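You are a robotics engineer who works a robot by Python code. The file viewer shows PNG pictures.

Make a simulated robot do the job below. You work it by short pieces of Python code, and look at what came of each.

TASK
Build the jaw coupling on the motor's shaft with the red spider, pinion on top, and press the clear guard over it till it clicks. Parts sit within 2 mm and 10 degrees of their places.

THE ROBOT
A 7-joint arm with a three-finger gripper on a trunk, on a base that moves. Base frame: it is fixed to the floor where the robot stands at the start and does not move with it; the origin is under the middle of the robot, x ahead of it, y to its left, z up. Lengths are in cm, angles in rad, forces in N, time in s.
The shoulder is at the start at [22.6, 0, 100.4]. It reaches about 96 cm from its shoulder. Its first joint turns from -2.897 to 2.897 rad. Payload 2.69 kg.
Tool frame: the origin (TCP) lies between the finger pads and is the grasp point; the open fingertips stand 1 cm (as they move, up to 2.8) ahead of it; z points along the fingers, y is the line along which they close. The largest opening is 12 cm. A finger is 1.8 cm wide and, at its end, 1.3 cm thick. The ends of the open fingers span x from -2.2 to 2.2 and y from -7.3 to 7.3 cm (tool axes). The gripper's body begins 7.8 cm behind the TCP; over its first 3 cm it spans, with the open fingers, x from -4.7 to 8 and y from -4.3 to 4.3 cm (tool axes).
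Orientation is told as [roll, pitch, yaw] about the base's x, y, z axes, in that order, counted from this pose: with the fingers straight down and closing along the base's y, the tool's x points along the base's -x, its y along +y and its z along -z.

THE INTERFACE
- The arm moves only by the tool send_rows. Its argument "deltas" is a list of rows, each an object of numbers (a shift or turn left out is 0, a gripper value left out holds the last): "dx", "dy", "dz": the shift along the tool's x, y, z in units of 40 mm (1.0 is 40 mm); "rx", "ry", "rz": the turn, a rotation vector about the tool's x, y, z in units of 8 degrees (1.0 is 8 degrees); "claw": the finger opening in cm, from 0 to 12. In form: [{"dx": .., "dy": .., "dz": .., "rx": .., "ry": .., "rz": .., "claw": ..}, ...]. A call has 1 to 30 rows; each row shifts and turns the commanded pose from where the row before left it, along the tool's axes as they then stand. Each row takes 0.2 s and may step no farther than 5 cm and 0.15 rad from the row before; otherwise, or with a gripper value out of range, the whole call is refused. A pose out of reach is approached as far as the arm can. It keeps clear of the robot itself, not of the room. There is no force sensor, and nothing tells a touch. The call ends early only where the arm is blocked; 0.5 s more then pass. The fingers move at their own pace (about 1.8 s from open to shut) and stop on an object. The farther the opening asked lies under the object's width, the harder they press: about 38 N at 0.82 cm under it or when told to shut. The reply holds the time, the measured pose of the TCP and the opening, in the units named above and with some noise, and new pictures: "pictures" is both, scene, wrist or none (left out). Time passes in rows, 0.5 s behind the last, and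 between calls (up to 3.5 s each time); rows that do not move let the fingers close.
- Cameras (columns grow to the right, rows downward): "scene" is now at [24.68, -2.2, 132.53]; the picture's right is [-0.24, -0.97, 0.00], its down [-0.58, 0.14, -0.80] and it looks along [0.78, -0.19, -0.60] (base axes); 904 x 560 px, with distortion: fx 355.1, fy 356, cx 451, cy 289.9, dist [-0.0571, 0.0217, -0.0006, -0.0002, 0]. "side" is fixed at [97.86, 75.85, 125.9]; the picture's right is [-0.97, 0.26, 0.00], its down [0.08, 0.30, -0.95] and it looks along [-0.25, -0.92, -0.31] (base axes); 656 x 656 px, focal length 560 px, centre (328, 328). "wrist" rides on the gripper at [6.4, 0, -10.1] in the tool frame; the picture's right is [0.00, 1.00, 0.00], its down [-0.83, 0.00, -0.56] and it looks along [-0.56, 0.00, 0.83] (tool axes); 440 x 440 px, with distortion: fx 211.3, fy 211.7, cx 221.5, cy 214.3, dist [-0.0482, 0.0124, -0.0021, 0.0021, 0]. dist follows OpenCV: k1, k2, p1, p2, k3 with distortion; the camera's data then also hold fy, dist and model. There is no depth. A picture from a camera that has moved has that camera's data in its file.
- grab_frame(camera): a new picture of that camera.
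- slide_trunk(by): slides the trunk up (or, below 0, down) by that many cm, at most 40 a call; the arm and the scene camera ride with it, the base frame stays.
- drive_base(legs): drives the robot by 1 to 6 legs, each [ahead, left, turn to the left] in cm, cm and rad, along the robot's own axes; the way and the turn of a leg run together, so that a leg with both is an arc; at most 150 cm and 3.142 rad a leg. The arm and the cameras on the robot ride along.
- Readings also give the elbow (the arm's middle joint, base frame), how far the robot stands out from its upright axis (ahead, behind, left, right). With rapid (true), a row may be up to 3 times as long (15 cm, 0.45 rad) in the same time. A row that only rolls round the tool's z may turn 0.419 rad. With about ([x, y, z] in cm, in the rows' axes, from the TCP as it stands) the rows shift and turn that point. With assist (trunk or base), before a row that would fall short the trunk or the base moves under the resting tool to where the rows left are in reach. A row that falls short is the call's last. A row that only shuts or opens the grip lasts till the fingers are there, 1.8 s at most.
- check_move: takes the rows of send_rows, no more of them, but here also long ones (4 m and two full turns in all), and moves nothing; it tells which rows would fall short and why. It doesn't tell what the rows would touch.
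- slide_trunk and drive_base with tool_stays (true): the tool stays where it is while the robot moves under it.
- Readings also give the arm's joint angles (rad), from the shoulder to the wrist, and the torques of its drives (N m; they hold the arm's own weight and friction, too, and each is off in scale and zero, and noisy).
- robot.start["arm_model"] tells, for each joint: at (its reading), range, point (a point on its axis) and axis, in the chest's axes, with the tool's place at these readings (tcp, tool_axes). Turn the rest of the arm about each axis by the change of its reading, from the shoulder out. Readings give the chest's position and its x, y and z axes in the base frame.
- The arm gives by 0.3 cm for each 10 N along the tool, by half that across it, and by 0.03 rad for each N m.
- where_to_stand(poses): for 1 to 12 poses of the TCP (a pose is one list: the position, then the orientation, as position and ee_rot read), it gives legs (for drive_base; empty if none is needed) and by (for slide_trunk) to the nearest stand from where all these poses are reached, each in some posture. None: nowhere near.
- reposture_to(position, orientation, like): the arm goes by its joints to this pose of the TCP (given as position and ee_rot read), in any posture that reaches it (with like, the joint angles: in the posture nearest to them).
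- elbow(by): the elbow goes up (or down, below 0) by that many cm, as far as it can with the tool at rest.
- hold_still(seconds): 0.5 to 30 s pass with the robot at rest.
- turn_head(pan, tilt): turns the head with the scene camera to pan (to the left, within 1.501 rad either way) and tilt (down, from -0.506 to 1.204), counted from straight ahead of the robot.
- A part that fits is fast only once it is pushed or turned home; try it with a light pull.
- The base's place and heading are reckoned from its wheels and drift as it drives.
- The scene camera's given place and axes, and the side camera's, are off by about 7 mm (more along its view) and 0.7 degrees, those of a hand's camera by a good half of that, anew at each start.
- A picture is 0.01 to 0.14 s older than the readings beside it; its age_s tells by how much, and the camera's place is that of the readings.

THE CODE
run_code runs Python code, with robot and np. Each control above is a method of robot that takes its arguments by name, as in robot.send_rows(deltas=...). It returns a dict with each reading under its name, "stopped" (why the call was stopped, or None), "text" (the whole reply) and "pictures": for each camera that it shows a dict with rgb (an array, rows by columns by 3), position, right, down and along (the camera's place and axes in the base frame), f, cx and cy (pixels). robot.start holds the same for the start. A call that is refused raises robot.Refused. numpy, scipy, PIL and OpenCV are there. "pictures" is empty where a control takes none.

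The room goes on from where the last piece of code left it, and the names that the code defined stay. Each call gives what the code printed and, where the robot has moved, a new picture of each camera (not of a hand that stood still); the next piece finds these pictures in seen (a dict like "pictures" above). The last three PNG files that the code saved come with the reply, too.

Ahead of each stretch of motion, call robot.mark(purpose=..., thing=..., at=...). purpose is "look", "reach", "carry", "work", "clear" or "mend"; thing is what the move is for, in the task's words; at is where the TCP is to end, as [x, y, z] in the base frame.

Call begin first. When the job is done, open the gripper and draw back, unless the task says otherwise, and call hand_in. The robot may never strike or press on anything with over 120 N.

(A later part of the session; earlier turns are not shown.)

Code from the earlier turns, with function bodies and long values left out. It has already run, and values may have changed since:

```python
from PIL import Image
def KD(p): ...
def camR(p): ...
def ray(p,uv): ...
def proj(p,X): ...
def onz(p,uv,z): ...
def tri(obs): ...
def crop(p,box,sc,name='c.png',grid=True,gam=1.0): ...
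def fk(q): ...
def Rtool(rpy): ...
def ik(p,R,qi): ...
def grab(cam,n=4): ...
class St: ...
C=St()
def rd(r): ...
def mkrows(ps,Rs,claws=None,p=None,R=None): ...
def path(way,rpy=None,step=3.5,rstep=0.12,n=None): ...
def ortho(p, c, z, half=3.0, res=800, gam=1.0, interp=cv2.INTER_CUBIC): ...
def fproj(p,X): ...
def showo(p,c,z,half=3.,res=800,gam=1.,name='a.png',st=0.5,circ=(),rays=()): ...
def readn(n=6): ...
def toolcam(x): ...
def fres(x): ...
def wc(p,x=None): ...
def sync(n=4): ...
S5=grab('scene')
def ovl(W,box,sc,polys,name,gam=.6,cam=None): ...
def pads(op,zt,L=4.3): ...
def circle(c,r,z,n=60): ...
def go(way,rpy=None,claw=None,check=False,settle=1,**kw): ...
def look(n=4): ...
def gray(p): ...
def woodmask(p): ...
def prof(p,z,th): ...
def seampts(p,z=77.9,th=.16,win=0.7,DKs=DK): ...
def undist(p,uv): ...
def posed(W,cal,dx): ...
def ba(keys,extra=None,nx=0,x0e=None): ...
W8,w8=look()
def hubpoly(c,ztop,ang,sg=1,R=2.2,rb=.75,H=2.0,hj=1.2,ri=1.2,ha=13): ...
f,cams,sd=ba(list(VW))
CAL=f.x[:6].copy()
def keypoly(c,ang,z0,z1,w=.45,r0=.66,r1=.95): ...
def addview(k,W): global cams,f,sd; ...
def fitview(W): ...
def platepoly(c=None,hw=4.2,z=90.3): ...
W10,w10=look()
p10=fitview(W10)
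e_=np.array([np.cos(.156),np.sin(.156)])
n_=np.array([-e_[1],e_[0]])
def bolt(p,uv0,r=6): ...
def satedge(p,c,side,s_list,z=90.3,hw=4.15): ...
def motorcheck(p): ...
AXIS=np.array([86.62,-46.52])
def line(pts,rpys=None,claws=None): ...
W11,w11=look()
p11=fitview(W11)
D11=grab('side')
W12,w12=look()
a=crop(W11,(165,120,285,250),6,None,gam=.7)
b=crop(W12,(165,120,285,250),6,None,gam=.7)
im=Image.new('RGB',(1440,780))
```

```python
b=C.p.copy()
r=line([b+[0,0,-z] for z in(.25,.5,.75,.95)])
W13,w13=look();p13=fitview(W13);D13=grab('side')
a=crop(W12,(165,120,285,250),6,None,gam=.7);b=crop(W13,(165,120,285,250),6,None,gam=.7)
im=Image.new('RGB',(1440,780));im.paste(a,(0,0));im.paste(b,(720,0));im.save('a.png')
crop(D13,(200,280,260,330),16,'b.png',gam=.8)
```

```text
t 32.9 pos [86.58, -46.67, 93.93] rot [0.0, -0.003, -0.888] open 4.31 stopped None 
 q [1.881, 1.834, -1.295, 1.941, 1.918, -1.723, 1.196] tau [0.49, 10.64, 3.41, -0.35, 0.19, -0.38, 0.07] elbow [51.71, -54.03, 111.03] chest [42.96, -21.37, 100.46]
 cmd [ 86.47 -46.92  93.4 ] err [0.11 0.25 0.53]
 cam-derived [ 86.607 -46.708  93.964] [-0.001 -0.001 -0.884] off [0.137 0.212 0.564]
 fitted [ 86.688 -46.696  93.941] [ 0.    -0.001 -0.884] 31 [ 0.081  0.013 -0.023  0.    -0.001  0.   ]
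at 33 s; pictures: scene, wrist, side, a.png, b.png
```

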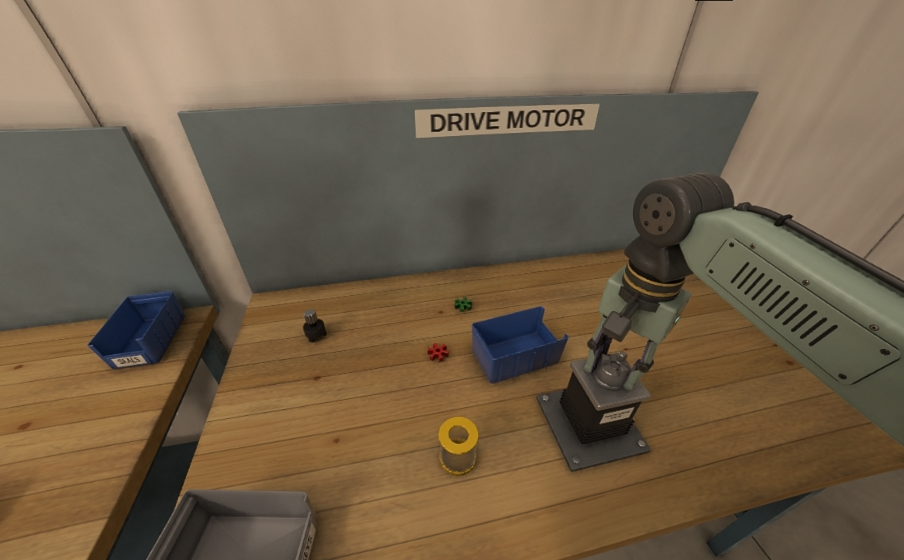

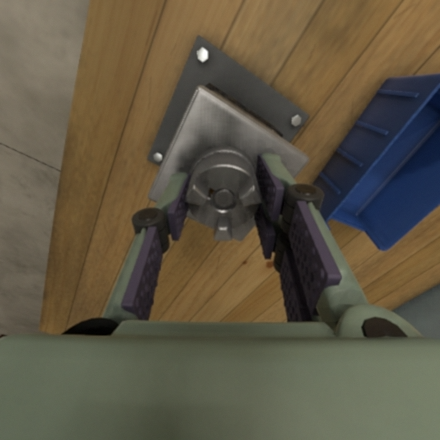

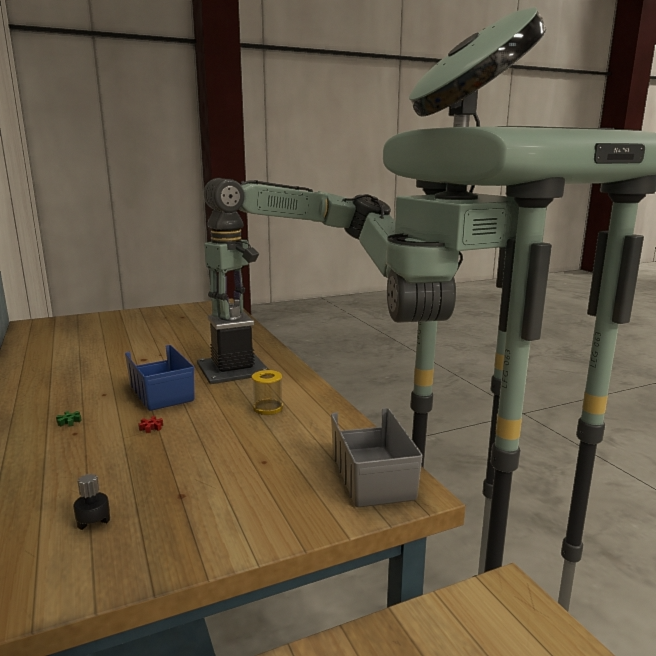

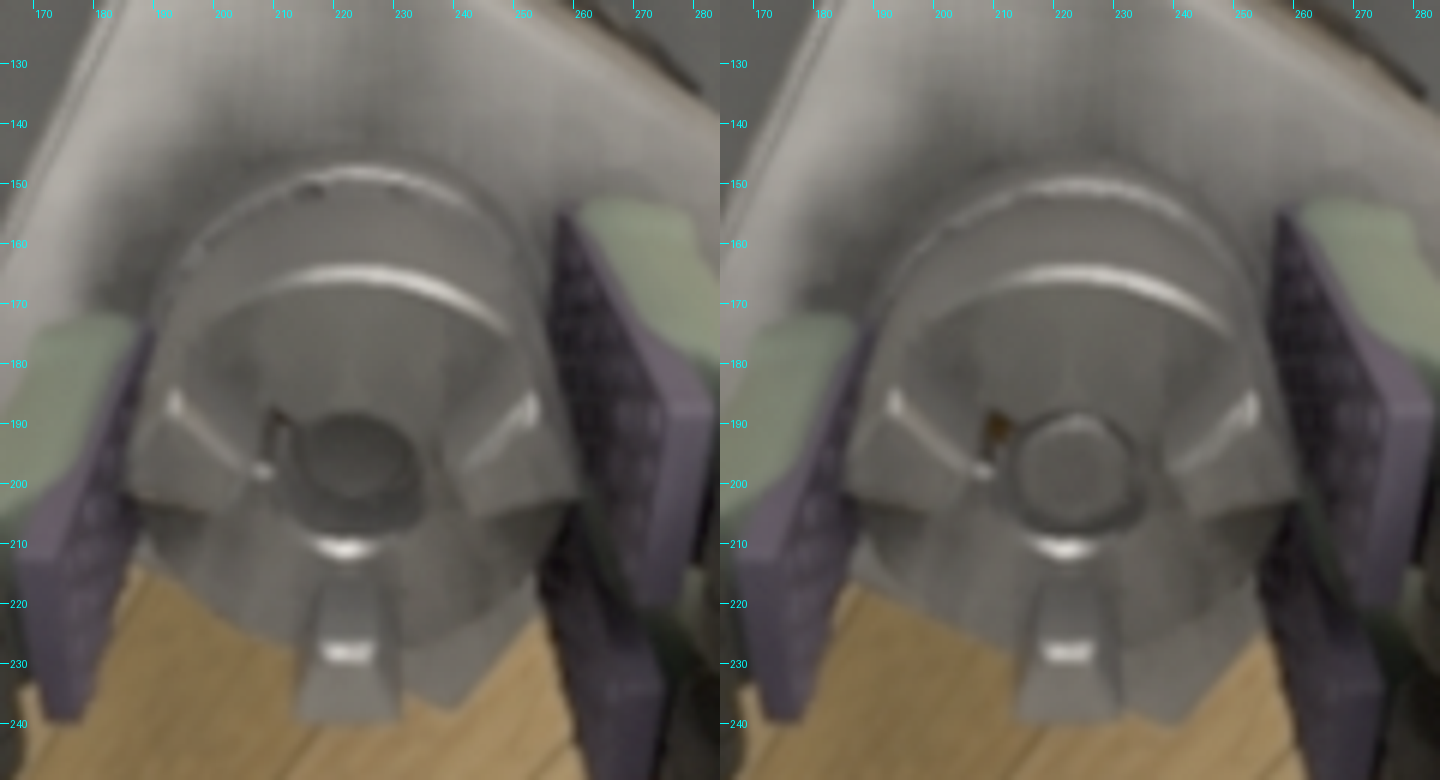

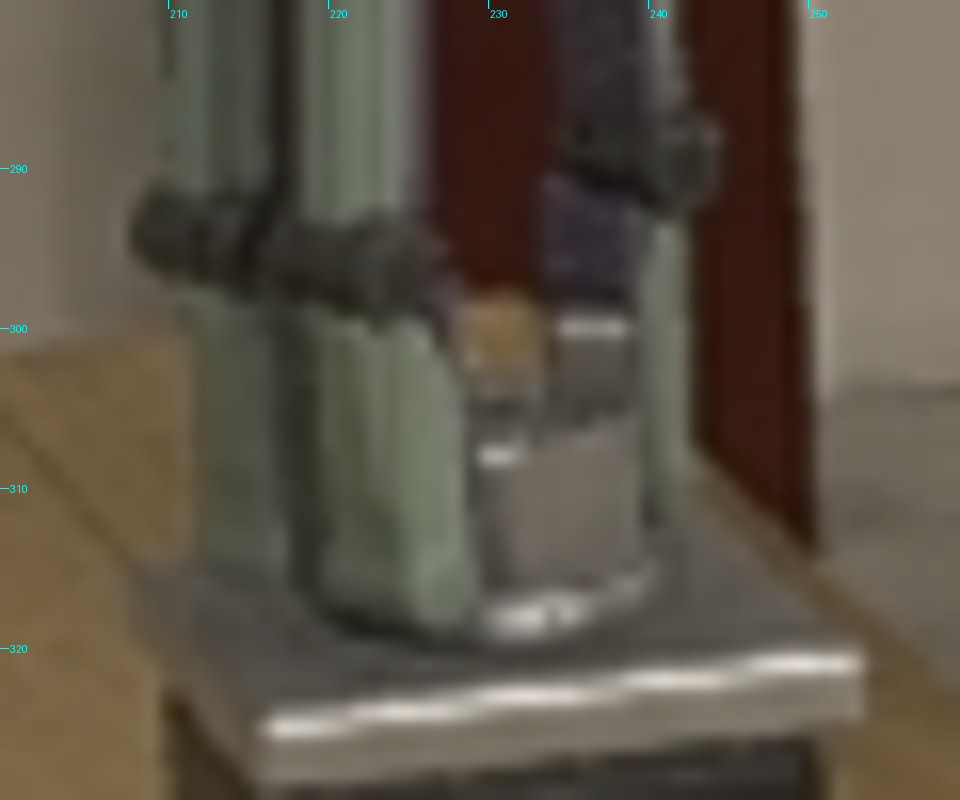

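```python
ZT=f.x[8];print(ZT)
c=onz(cams['5'],(400.5,36.5),ZT+1.0);print(c)
a=showo(cams['5'],c,ZT+1.0,half=3.5,name=None,circ=(2.15,),gam=.8)
cs=onz(S5,(438,351),ZT+1.0);print(cs)
b=showo(S5,cs,ZT+1.0,half=3.5,name=None,circ=(2.15,),gam=.8)
im=Image.new('RGB',(1600,800));im.paste(a,(0,0));im.paste(b,(800,0));im.save('a.png')
crop(D13,(130,408,172,440),25,'b.png',gam=.8)
print(fproj(D13,np.array([[c[0],c[1],ZT],[c[0],c[1],ZT+1]])))
```

```text
77.81321533294279
[104.281 -20.962  78.813]
[106.003 -21.369  78.813]
[[155.58  424.91 ]
 [155.062 419.968]]
at 33 s; pictures: a.png, b.png
```

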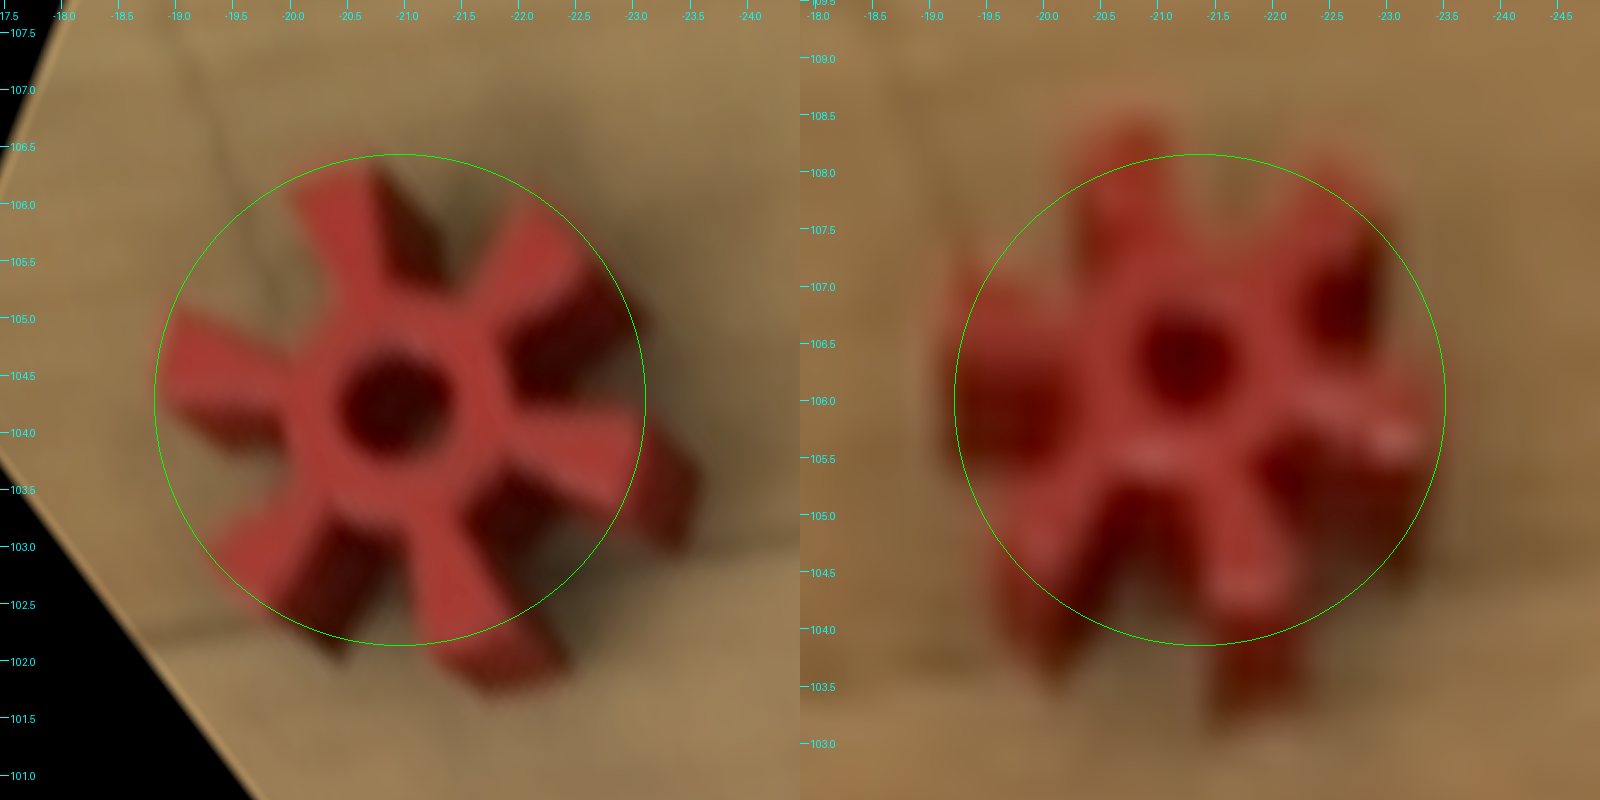

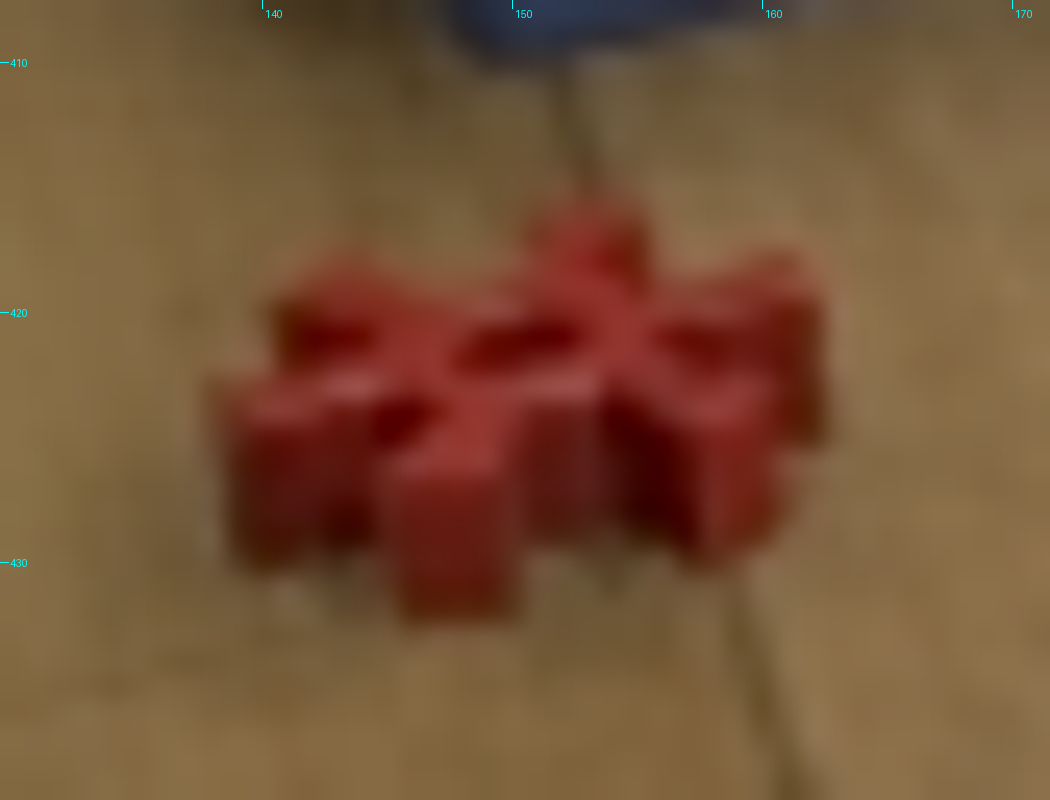

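```python
robot.mark(purpose="clear",thing="lower hub",at=[86.6,-46.6,98])
b=C.p.copy()
r=line([b+[0,0,.55],b+[0,0,.6],b+[0,0,.65]],claws=[5.8,None,None])
robot.mark(purpose="reach",thing="red spider",at=[104.2,-20.8,84.5])
yaw=np.radians(-44.5)
way=[(86.47,-46.9,103),(104.2,-21.1,100),(104.2,-21.1,84.6)]
go(way,[0,0,yaw],check=True)
ps,Rs=path(way,[0,0,yaw]);print(np.array(ps)[:6])
```

```text
t 33.6 pos [86.55, -46.8, 93.89] rot [0.0, -0.003, -0.888] open 5.81 stopped None 
 q [1.883, 1.833, -1.292, 1.941, 1.918, -1.726, 1.194] tau [-0.06, 15.3, 10.25, -2.66, 0.11, 0.0, 0.07] elbow [51.56, -54.23, 110.67] chest [43.0, -21.39, 100.41]
 cmd [ 86.47 -46.92  94.05] err [ 0.08  0.12 -0.16]
19 every row is in reach
[[ 86.47  -46.916  95.623]
 [ 86.506 -46.86   97.595]
 [ 86.87  -46.325  99.801]
 [ 88.085 -44.554 101.234]
 [ 89.684 -42.225 101.751]
 [ 91.425 -39.69  101.877]]
at 34 s; pictures: scene, wrist, side
```

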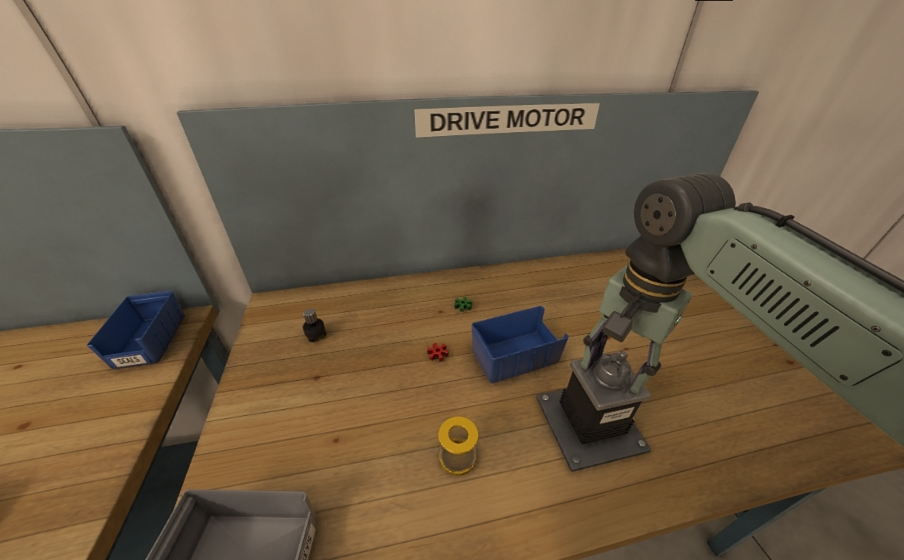

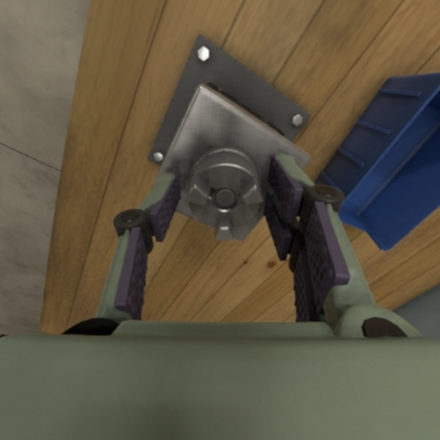

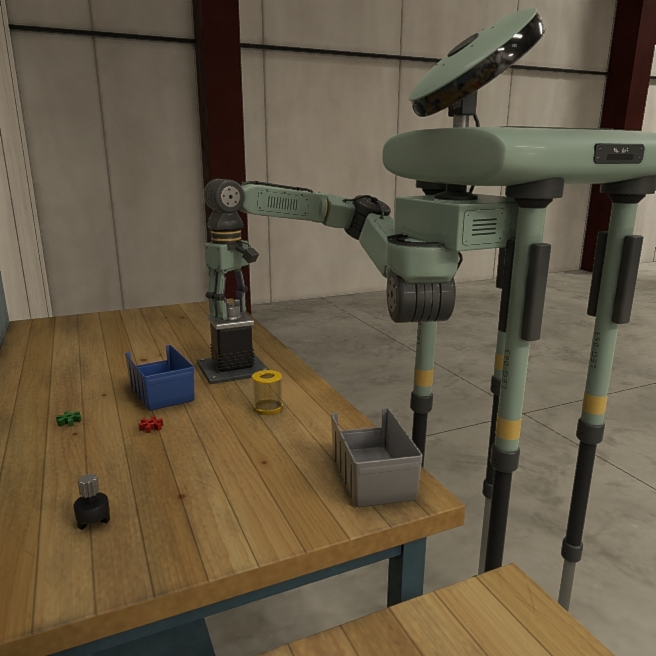

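```python
W14,w14=look();p14=fitview(W14)
r=go(way,[0,0,yaw])
W15,w15=look();p15=fitview(W15);S15=grab('scene');D15=grab('side')
c=np.array([104.2,-20.8])
a=showo(p15,c,ZT+1.2,half=3.2,name=None,circ=(2.13,.5),rays=np.arange(6)*60+15.5,gam=.8)
b=showo(p14,AXIS,94.2,half=3.2,name=None,circ=(2.17,),rays=np.arange(3)*120+68.5,gam=.7)
im=Image.new('RGB',(1600,800));im.paste(a,(0,0));im.paste(b,(800,0));im.save('a.png')
```

```text
cam-derived [ 86.596 -46.76   93.974] [ 0.    -0.001 -0.884] off [ 0.126  0.16  -0.076]
 fitted [ 86.657 -46.751  93.895] [ 0.    -0.001 -0.883] 63 [ 0.061  0.01  -0.079 -0.    -0.     0.001]
t 37.8 pos [104.27, -20.91, 84.31] rot [0.0, -0.002, -0.774] open 5.81 stopped None 
 q [1.089, 1.808, -1.583, 1.738, 1.801, -1.518, 1.599] tau [-0.32, 17.55, 11.27, -2.06, 0.12, -0.01, 0.04] elbow [77.38, -45.08, 108.74] chest [43.0, -21.39, 100.45]
 cmd [104.2 -21.1  84.6] err [ 0.07  0.19 -0.29]
 cam-derived [104.241 -20.873  84.396] [ 0.001 -0.001 -0.768] off [ 0.041  0.227 -0.204]
 fitted [104.273 -20.868  84.462] [ 0.    -0.    -0.773] 44 [ 0.032  0.005  0.066 -0.     0.001 -0.005]
at 38 s; pictures: scene, wrist, side, a.png
```

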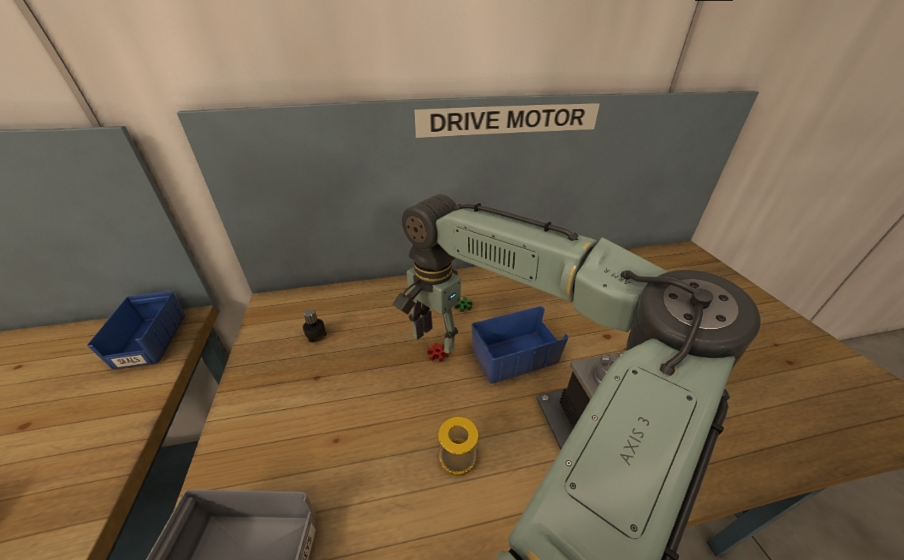

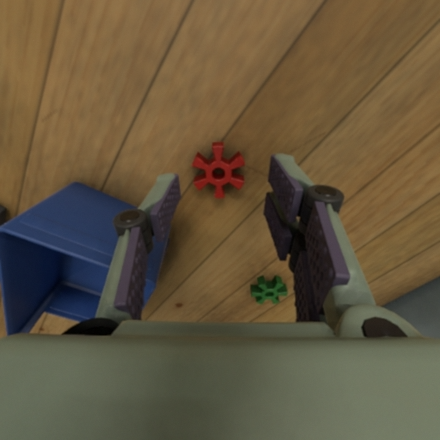

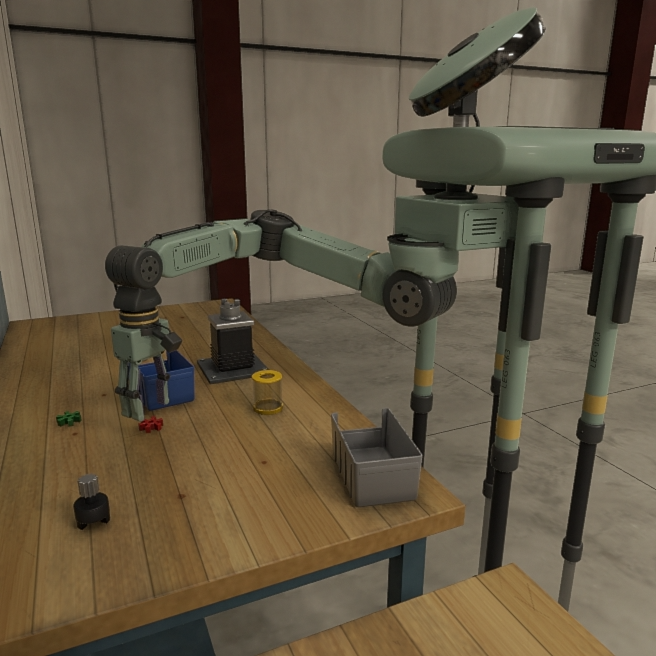

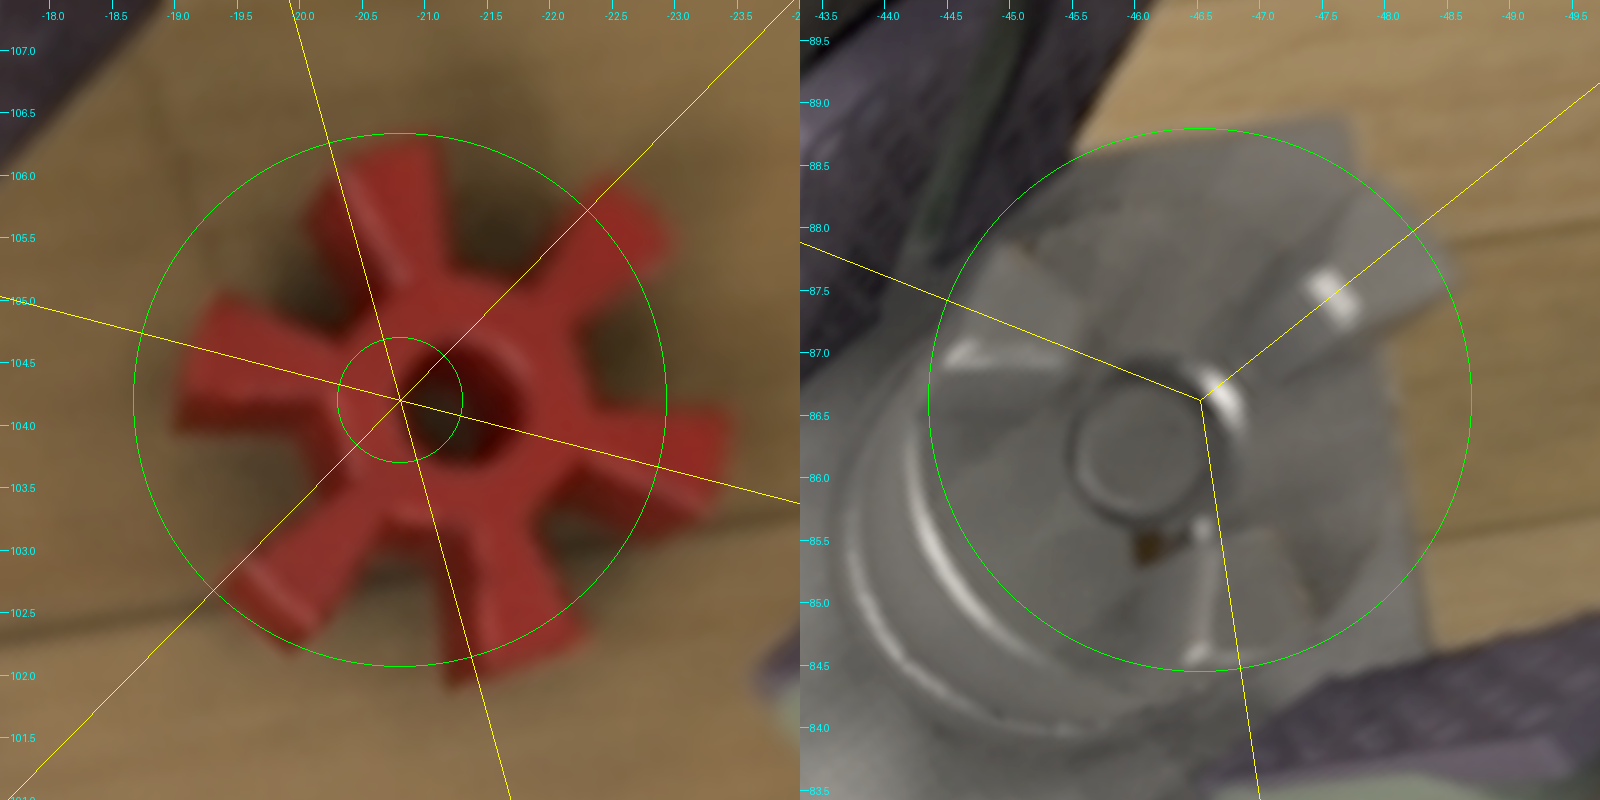

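```python
SPC=np.array([104.17,-21.3])
robot.mark(purpose="reach",thing="red spider",at=[104.17,-21.3,81.1])
d=np.r_[SPC,81.1]-p15['pt'];d[2]+=0.06;print(d)
b=C.p.copy()
r=line([b+d*np.array([.5,.5,.2]),b+d*np.array([1,1,.55]),b+d*np.array([1,1,.85]),b+d,b+d],claws=[5.2]+[None]*4)
W16,w16=look();p16=fitview(W16)
a=showo(p16,p16['pt'],ZT+1.2,half=3.2,name='a.png',circ=(2.13,.5),rays=np.arange(6)*60+15.5,gam=.8)
```

```text
[-0.103 -0.432 -3.302]
t 38.9 pos [104.2, -21.22, 81.16] rot [0.0, -0.002, -0.774] open 5.17 stopped None 
 q [1.098, 1.761, -1.623, 1.754, 1.749, -1.485, 1.602] tau [0.26, 17.35, 10.89, -1.54, -0.1, 0.12, -0.02] elbow [77.3, -45.55, 106.94] chest [43.0, -21.39, 100.45]
 cmd [104.097 -21.532  81.298] err [ 0.103  0.312 -0.138]
 cam-derived [104.045 -21.242  81.133] [ 0.001 -0.001 -0.769] off [-0.051  0.29  -0.164]
 fitted [104.168 -21.223  81.239] [ 0.    -0.001 -0.768] 23 [ 0.122  0.019  0.105 -0.001 -0.     0.   ]
at 39 s; pictures: scene, wrist, side, a.png
```

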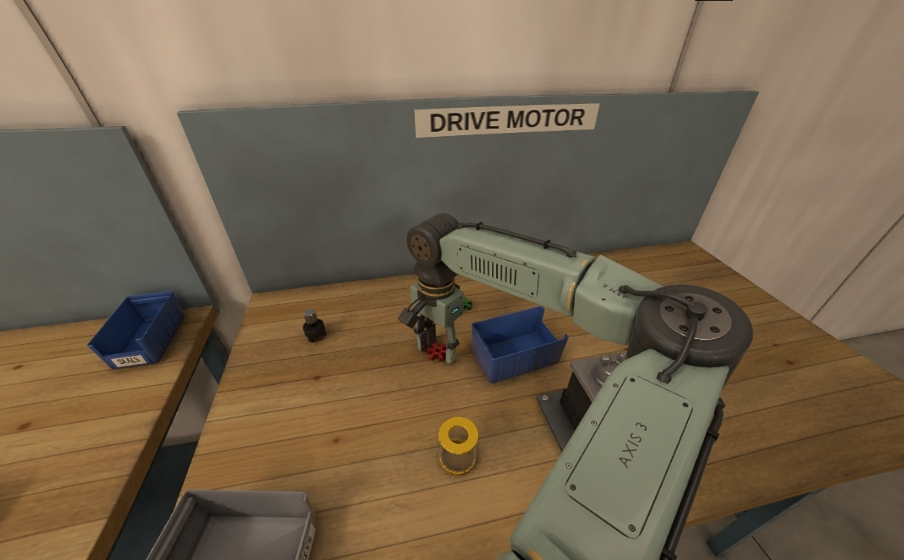

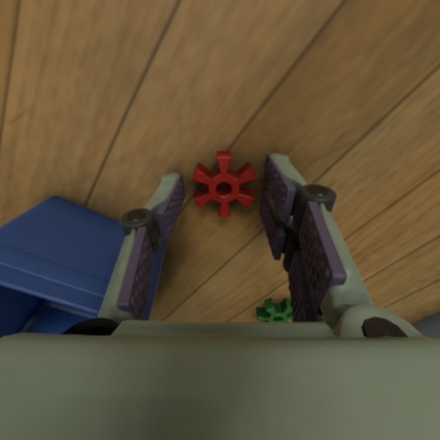

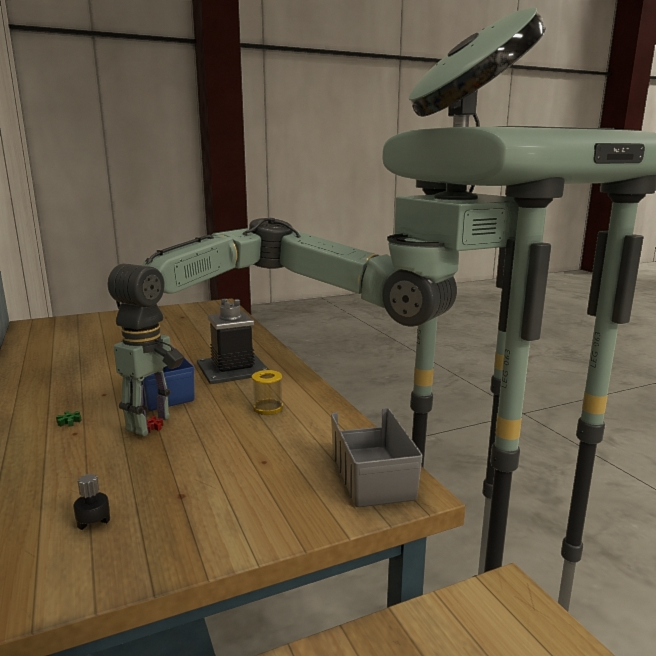

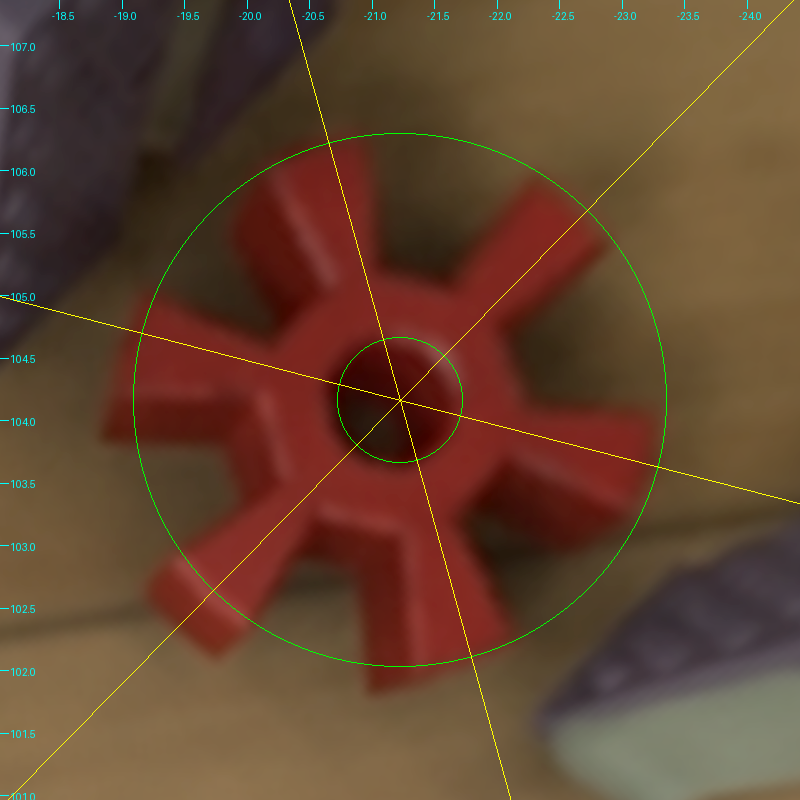

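```python
r=robot.send_rows(deltas=[dict(claw=0),{}]);rd(r)
W17,w17=look();p17=fitview(W17)
robot.mark(purpose="carry",thing="red spider into the lower hub's jaws",at=[104.17,-21.3,84])
r=go([C.p+[0,0,3]],n=4,settle=0)
W18,w18=look()
a=crop(W17,(165,135,285,245),6.5,None,gam=.65);b=crop(W18,(165,135,285,245),6.5,None,gam=.65)
im=Image.new('RGB',(1560,715));im.paste(a,(0,0));im.paste(b,(780,0));im.save('c.png')
```

```text
t 40.1 pos [104.21, -21.23, 81.14] rot [0.0, -0.002, -0.774] open 4.13 stopped None 
 q [1.098, 1.761, -1.623, 1.754, 1.747, -1.485, 1.6] tau [0.23, 17.96, 10.99, -1.47, 0.05, 0.04, 0.05] elbow [77.3, -45.55, 106.94] chest [43.0, -21.39, 100.45]
 cam-derived [104.044 -21.251  81.102] [ 0.001 -0.    -0.769] off [-0.053  0.281 -0.196]
 fitted [104.186 -21.229  81.203] [ 0.001 -0.001 -0.768] 22 [ 0.142  0.022  0.101 -0.001 -0.001  0.   ]
t 41.4 pos [104.18, -21.22, 84.33] rot [0.0, -0.002, -0.774] open 4.13 stopped None 
 q [1.1, 1.808, -1.58, 1.737, 1.803, -1.522, 1.588] tau [-0.31, 18.25, 11.07, -1.79, 0.11, -0.02, 0.08] elbow [77.24, -45.22, 108.86] chest [43.06, -21.4, 100.22]
 cmd [104.097 -21.532  84.298] err [0.083 0.312 0.032]
 cam-derived [104.137 -21.188  84.432] [ 0.001 -0.    -0.768] off [0.041 0.344 0.135]
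at 41 s; pictures: scene, wrist, side, c.png
```

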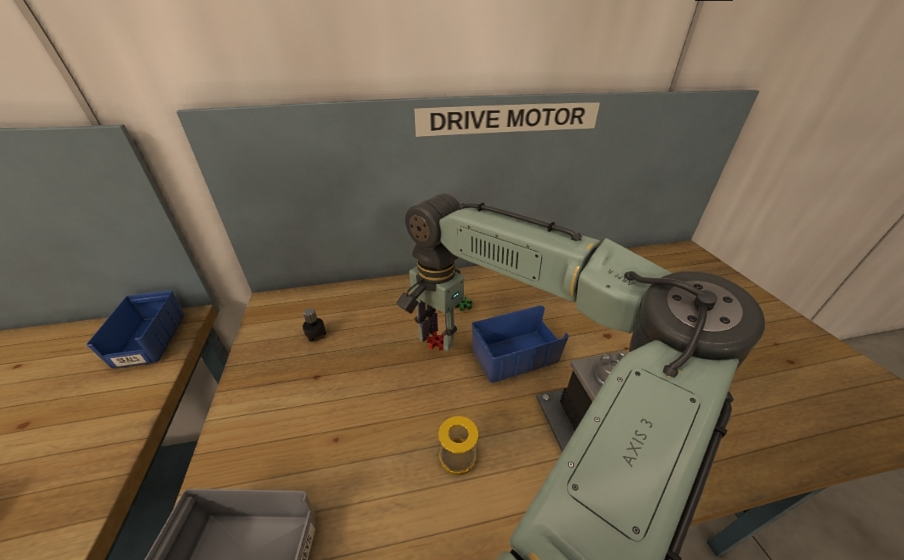

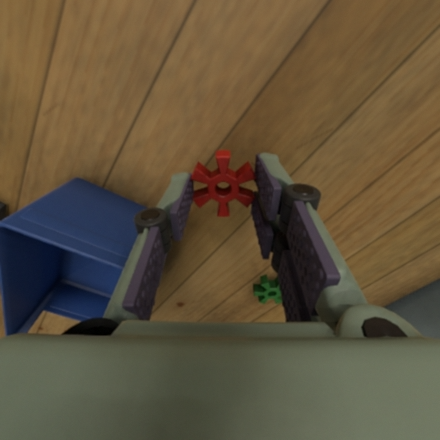

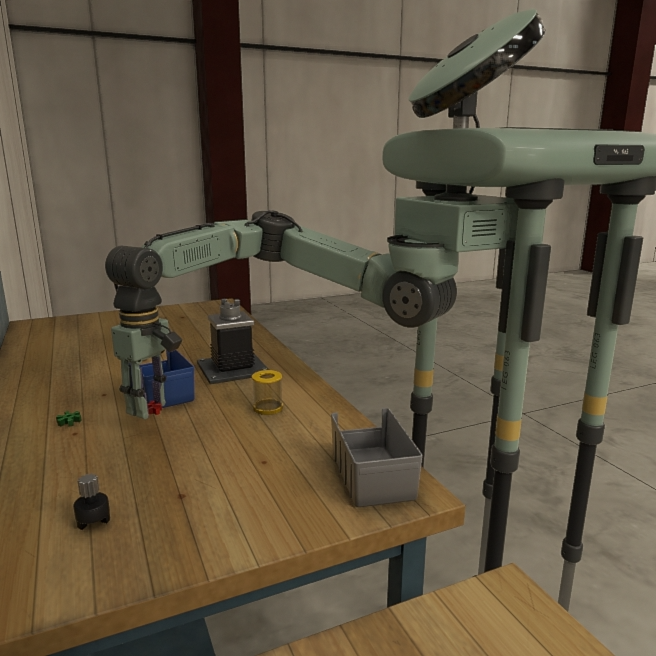

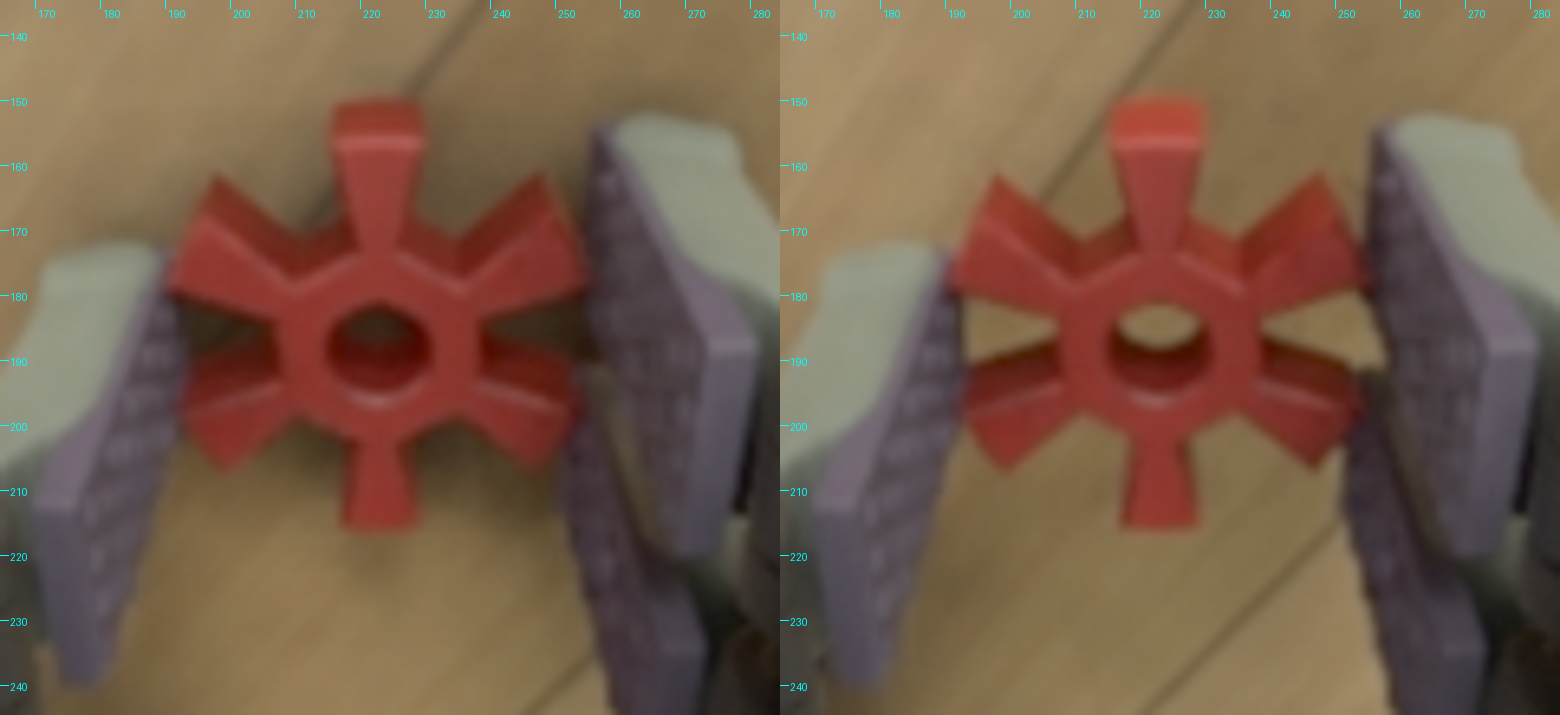

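```python
tc=toolcam(CAL)
# spider tips' top corners
uv=np.array([(215.8,156.3),(229.9,156.3),(217,216),(229.2,216),(190.3,179.2),(196.3,167.7),(249.5,168),(255.3,179.5),(192,198.3),(199.3,207.2),(246.5,207),(253,198.7)])
for z in (2.0,2.15,2.3):
    P=np.array([onz(tc,x,z) for x in uv]);c=P.mean(0);rr=np.linalg.norm(P-c,axis=1);an=np.degrees(np.arctan2(P[:,1]-c[1],P[:,0]-c[0]))
    print(z,c,rr.mean(),((an.reshape(-1,2).mean(1)+30)%60-30))
crop(W14,(178,140,272,248),9.5,'a.png',gam=.6)
crop(W8,(178,140,272,248),9.5,'b.png',gam=.6)
```

```text
2.0 [ 0.181 -0.003  2.   ] 2.1095022161040085 [-0.108 -0.664 -0.289  0.602 -0.014  0.095]
2.15 [ 0.105 -0.004  2.15 ] 2.1358021496015427 [-0.108 -0.664 -0.289  0.602 -0.014  0.095]
2.3 [ 0.03  -0.004  2.3  ] 2.1621020830990756 [-0.108 -0.664 -0.289  0.602 -0.014  0.095]
at 41 s; pictures: a.png, b.png
```

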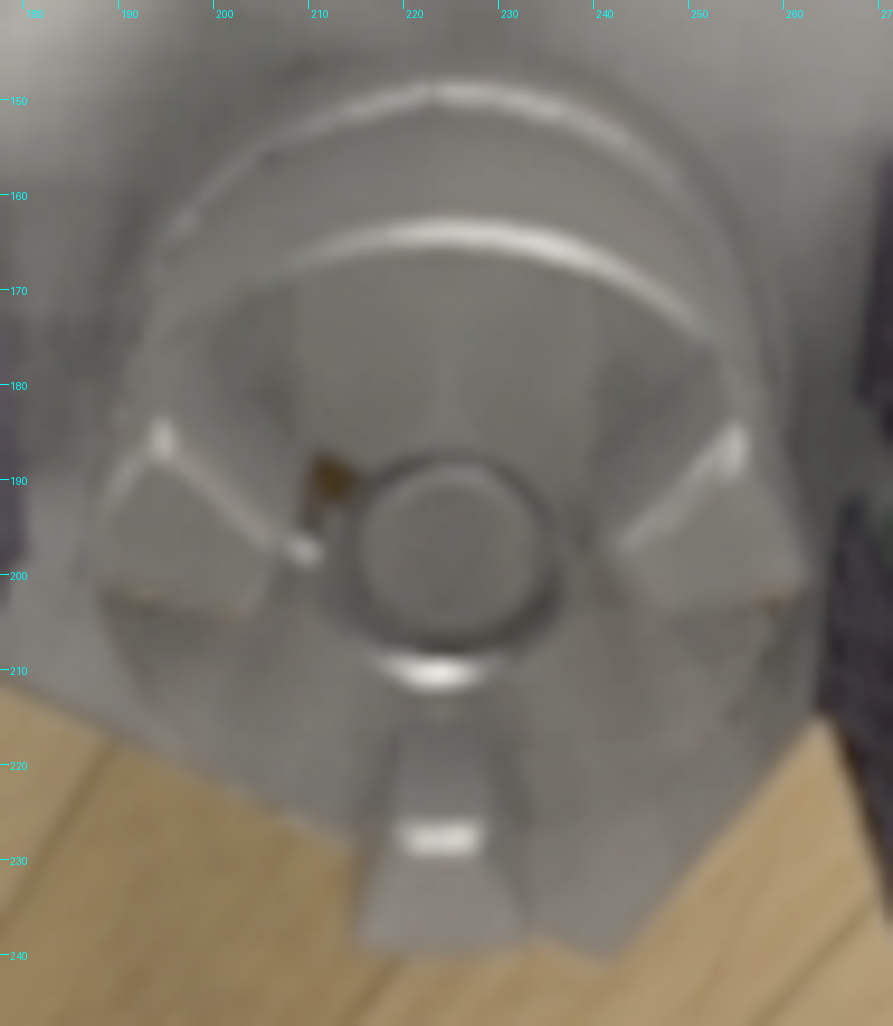

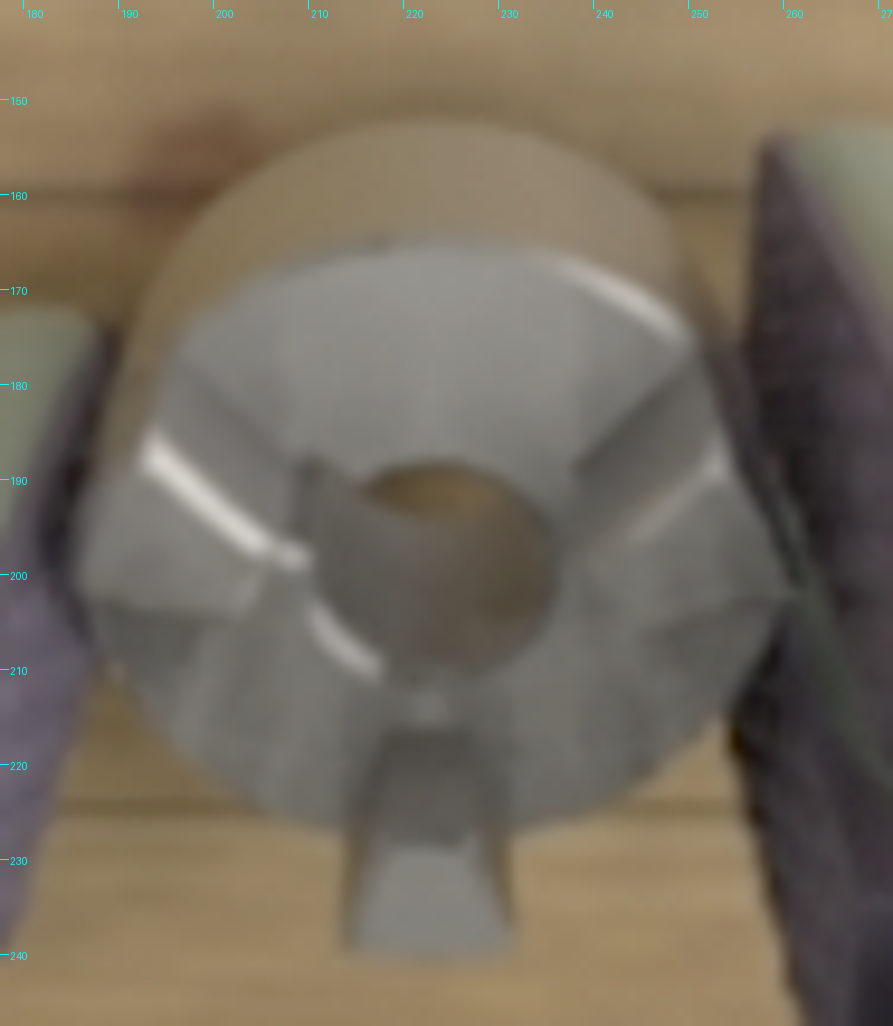

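```python
AXIS=np.array([86.63,-46.6])
robot.mark(purpose="carry",thing="red spider into the lower hub's jaws",at=[86.7,-46.63,98.4])
way=[(104.1,-21.5,98),(94,-37,103),(86.55,-46.9,102),(86.55,-46.9,98.6)]
r=go(way,[0,0,-0.379],step=3,settle=2)
W19,w19=look();p19=fitview(W19);D19=grab('side');S19=grab('scene');motorcheck(p19)
crop(W19,(165,115,285,235),8,'a.png',gam=.65)
crop(S19,(585,325,650,395),13,'b.png',gam=.8)
```

```text
t 45.6 pos [86.53, -46.78, 98.63] rot [-0.001, 0.001, -0.378] open 4.13 stopped None 
 q [1.869, 1.888, -1.222, 1.869, 1.986, -1.794, 0.665] tau [-0.03, 15.2, 10.15, -3.3, 0.11, 0.01, 0.07] elbow [52.31, -53.8, 112.68] chest [43.1, -21.42, 100.36]
 cmd [ 86.55 -46.9   98.6 ] err [-0.02  0.12  0.03]
 cam-derived [ 86.479 -46.695  98.521] [-0.002  0.001 -0.372] off [-0.071  0.205 -0.079]
 fitted [ 86.554 -46.683  98.483] [-0.002  0.001 -0.373] 120 [ 0.076  0.012 -0.037 -0.    -0.    -0.002]
[ 86.554 -46.683  98.483]
   0 [3.98  4.25  4.475]
   1 [4.35  4.352 4.392 4.415 4.4   4.369]
   2 [4.185 4.209 4.208 4.201 4.19  4.212]
   3 [3.894 3.898 3.901]
   bolt [ 91.501 -39.927  79.   ]
   bolt [ 80.036 -41.629  79.   ]
   bolt [ 81.797 -53.116  79.   ]
at 46 s; pictures: scene, wrist, side, a.png, b.png
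```

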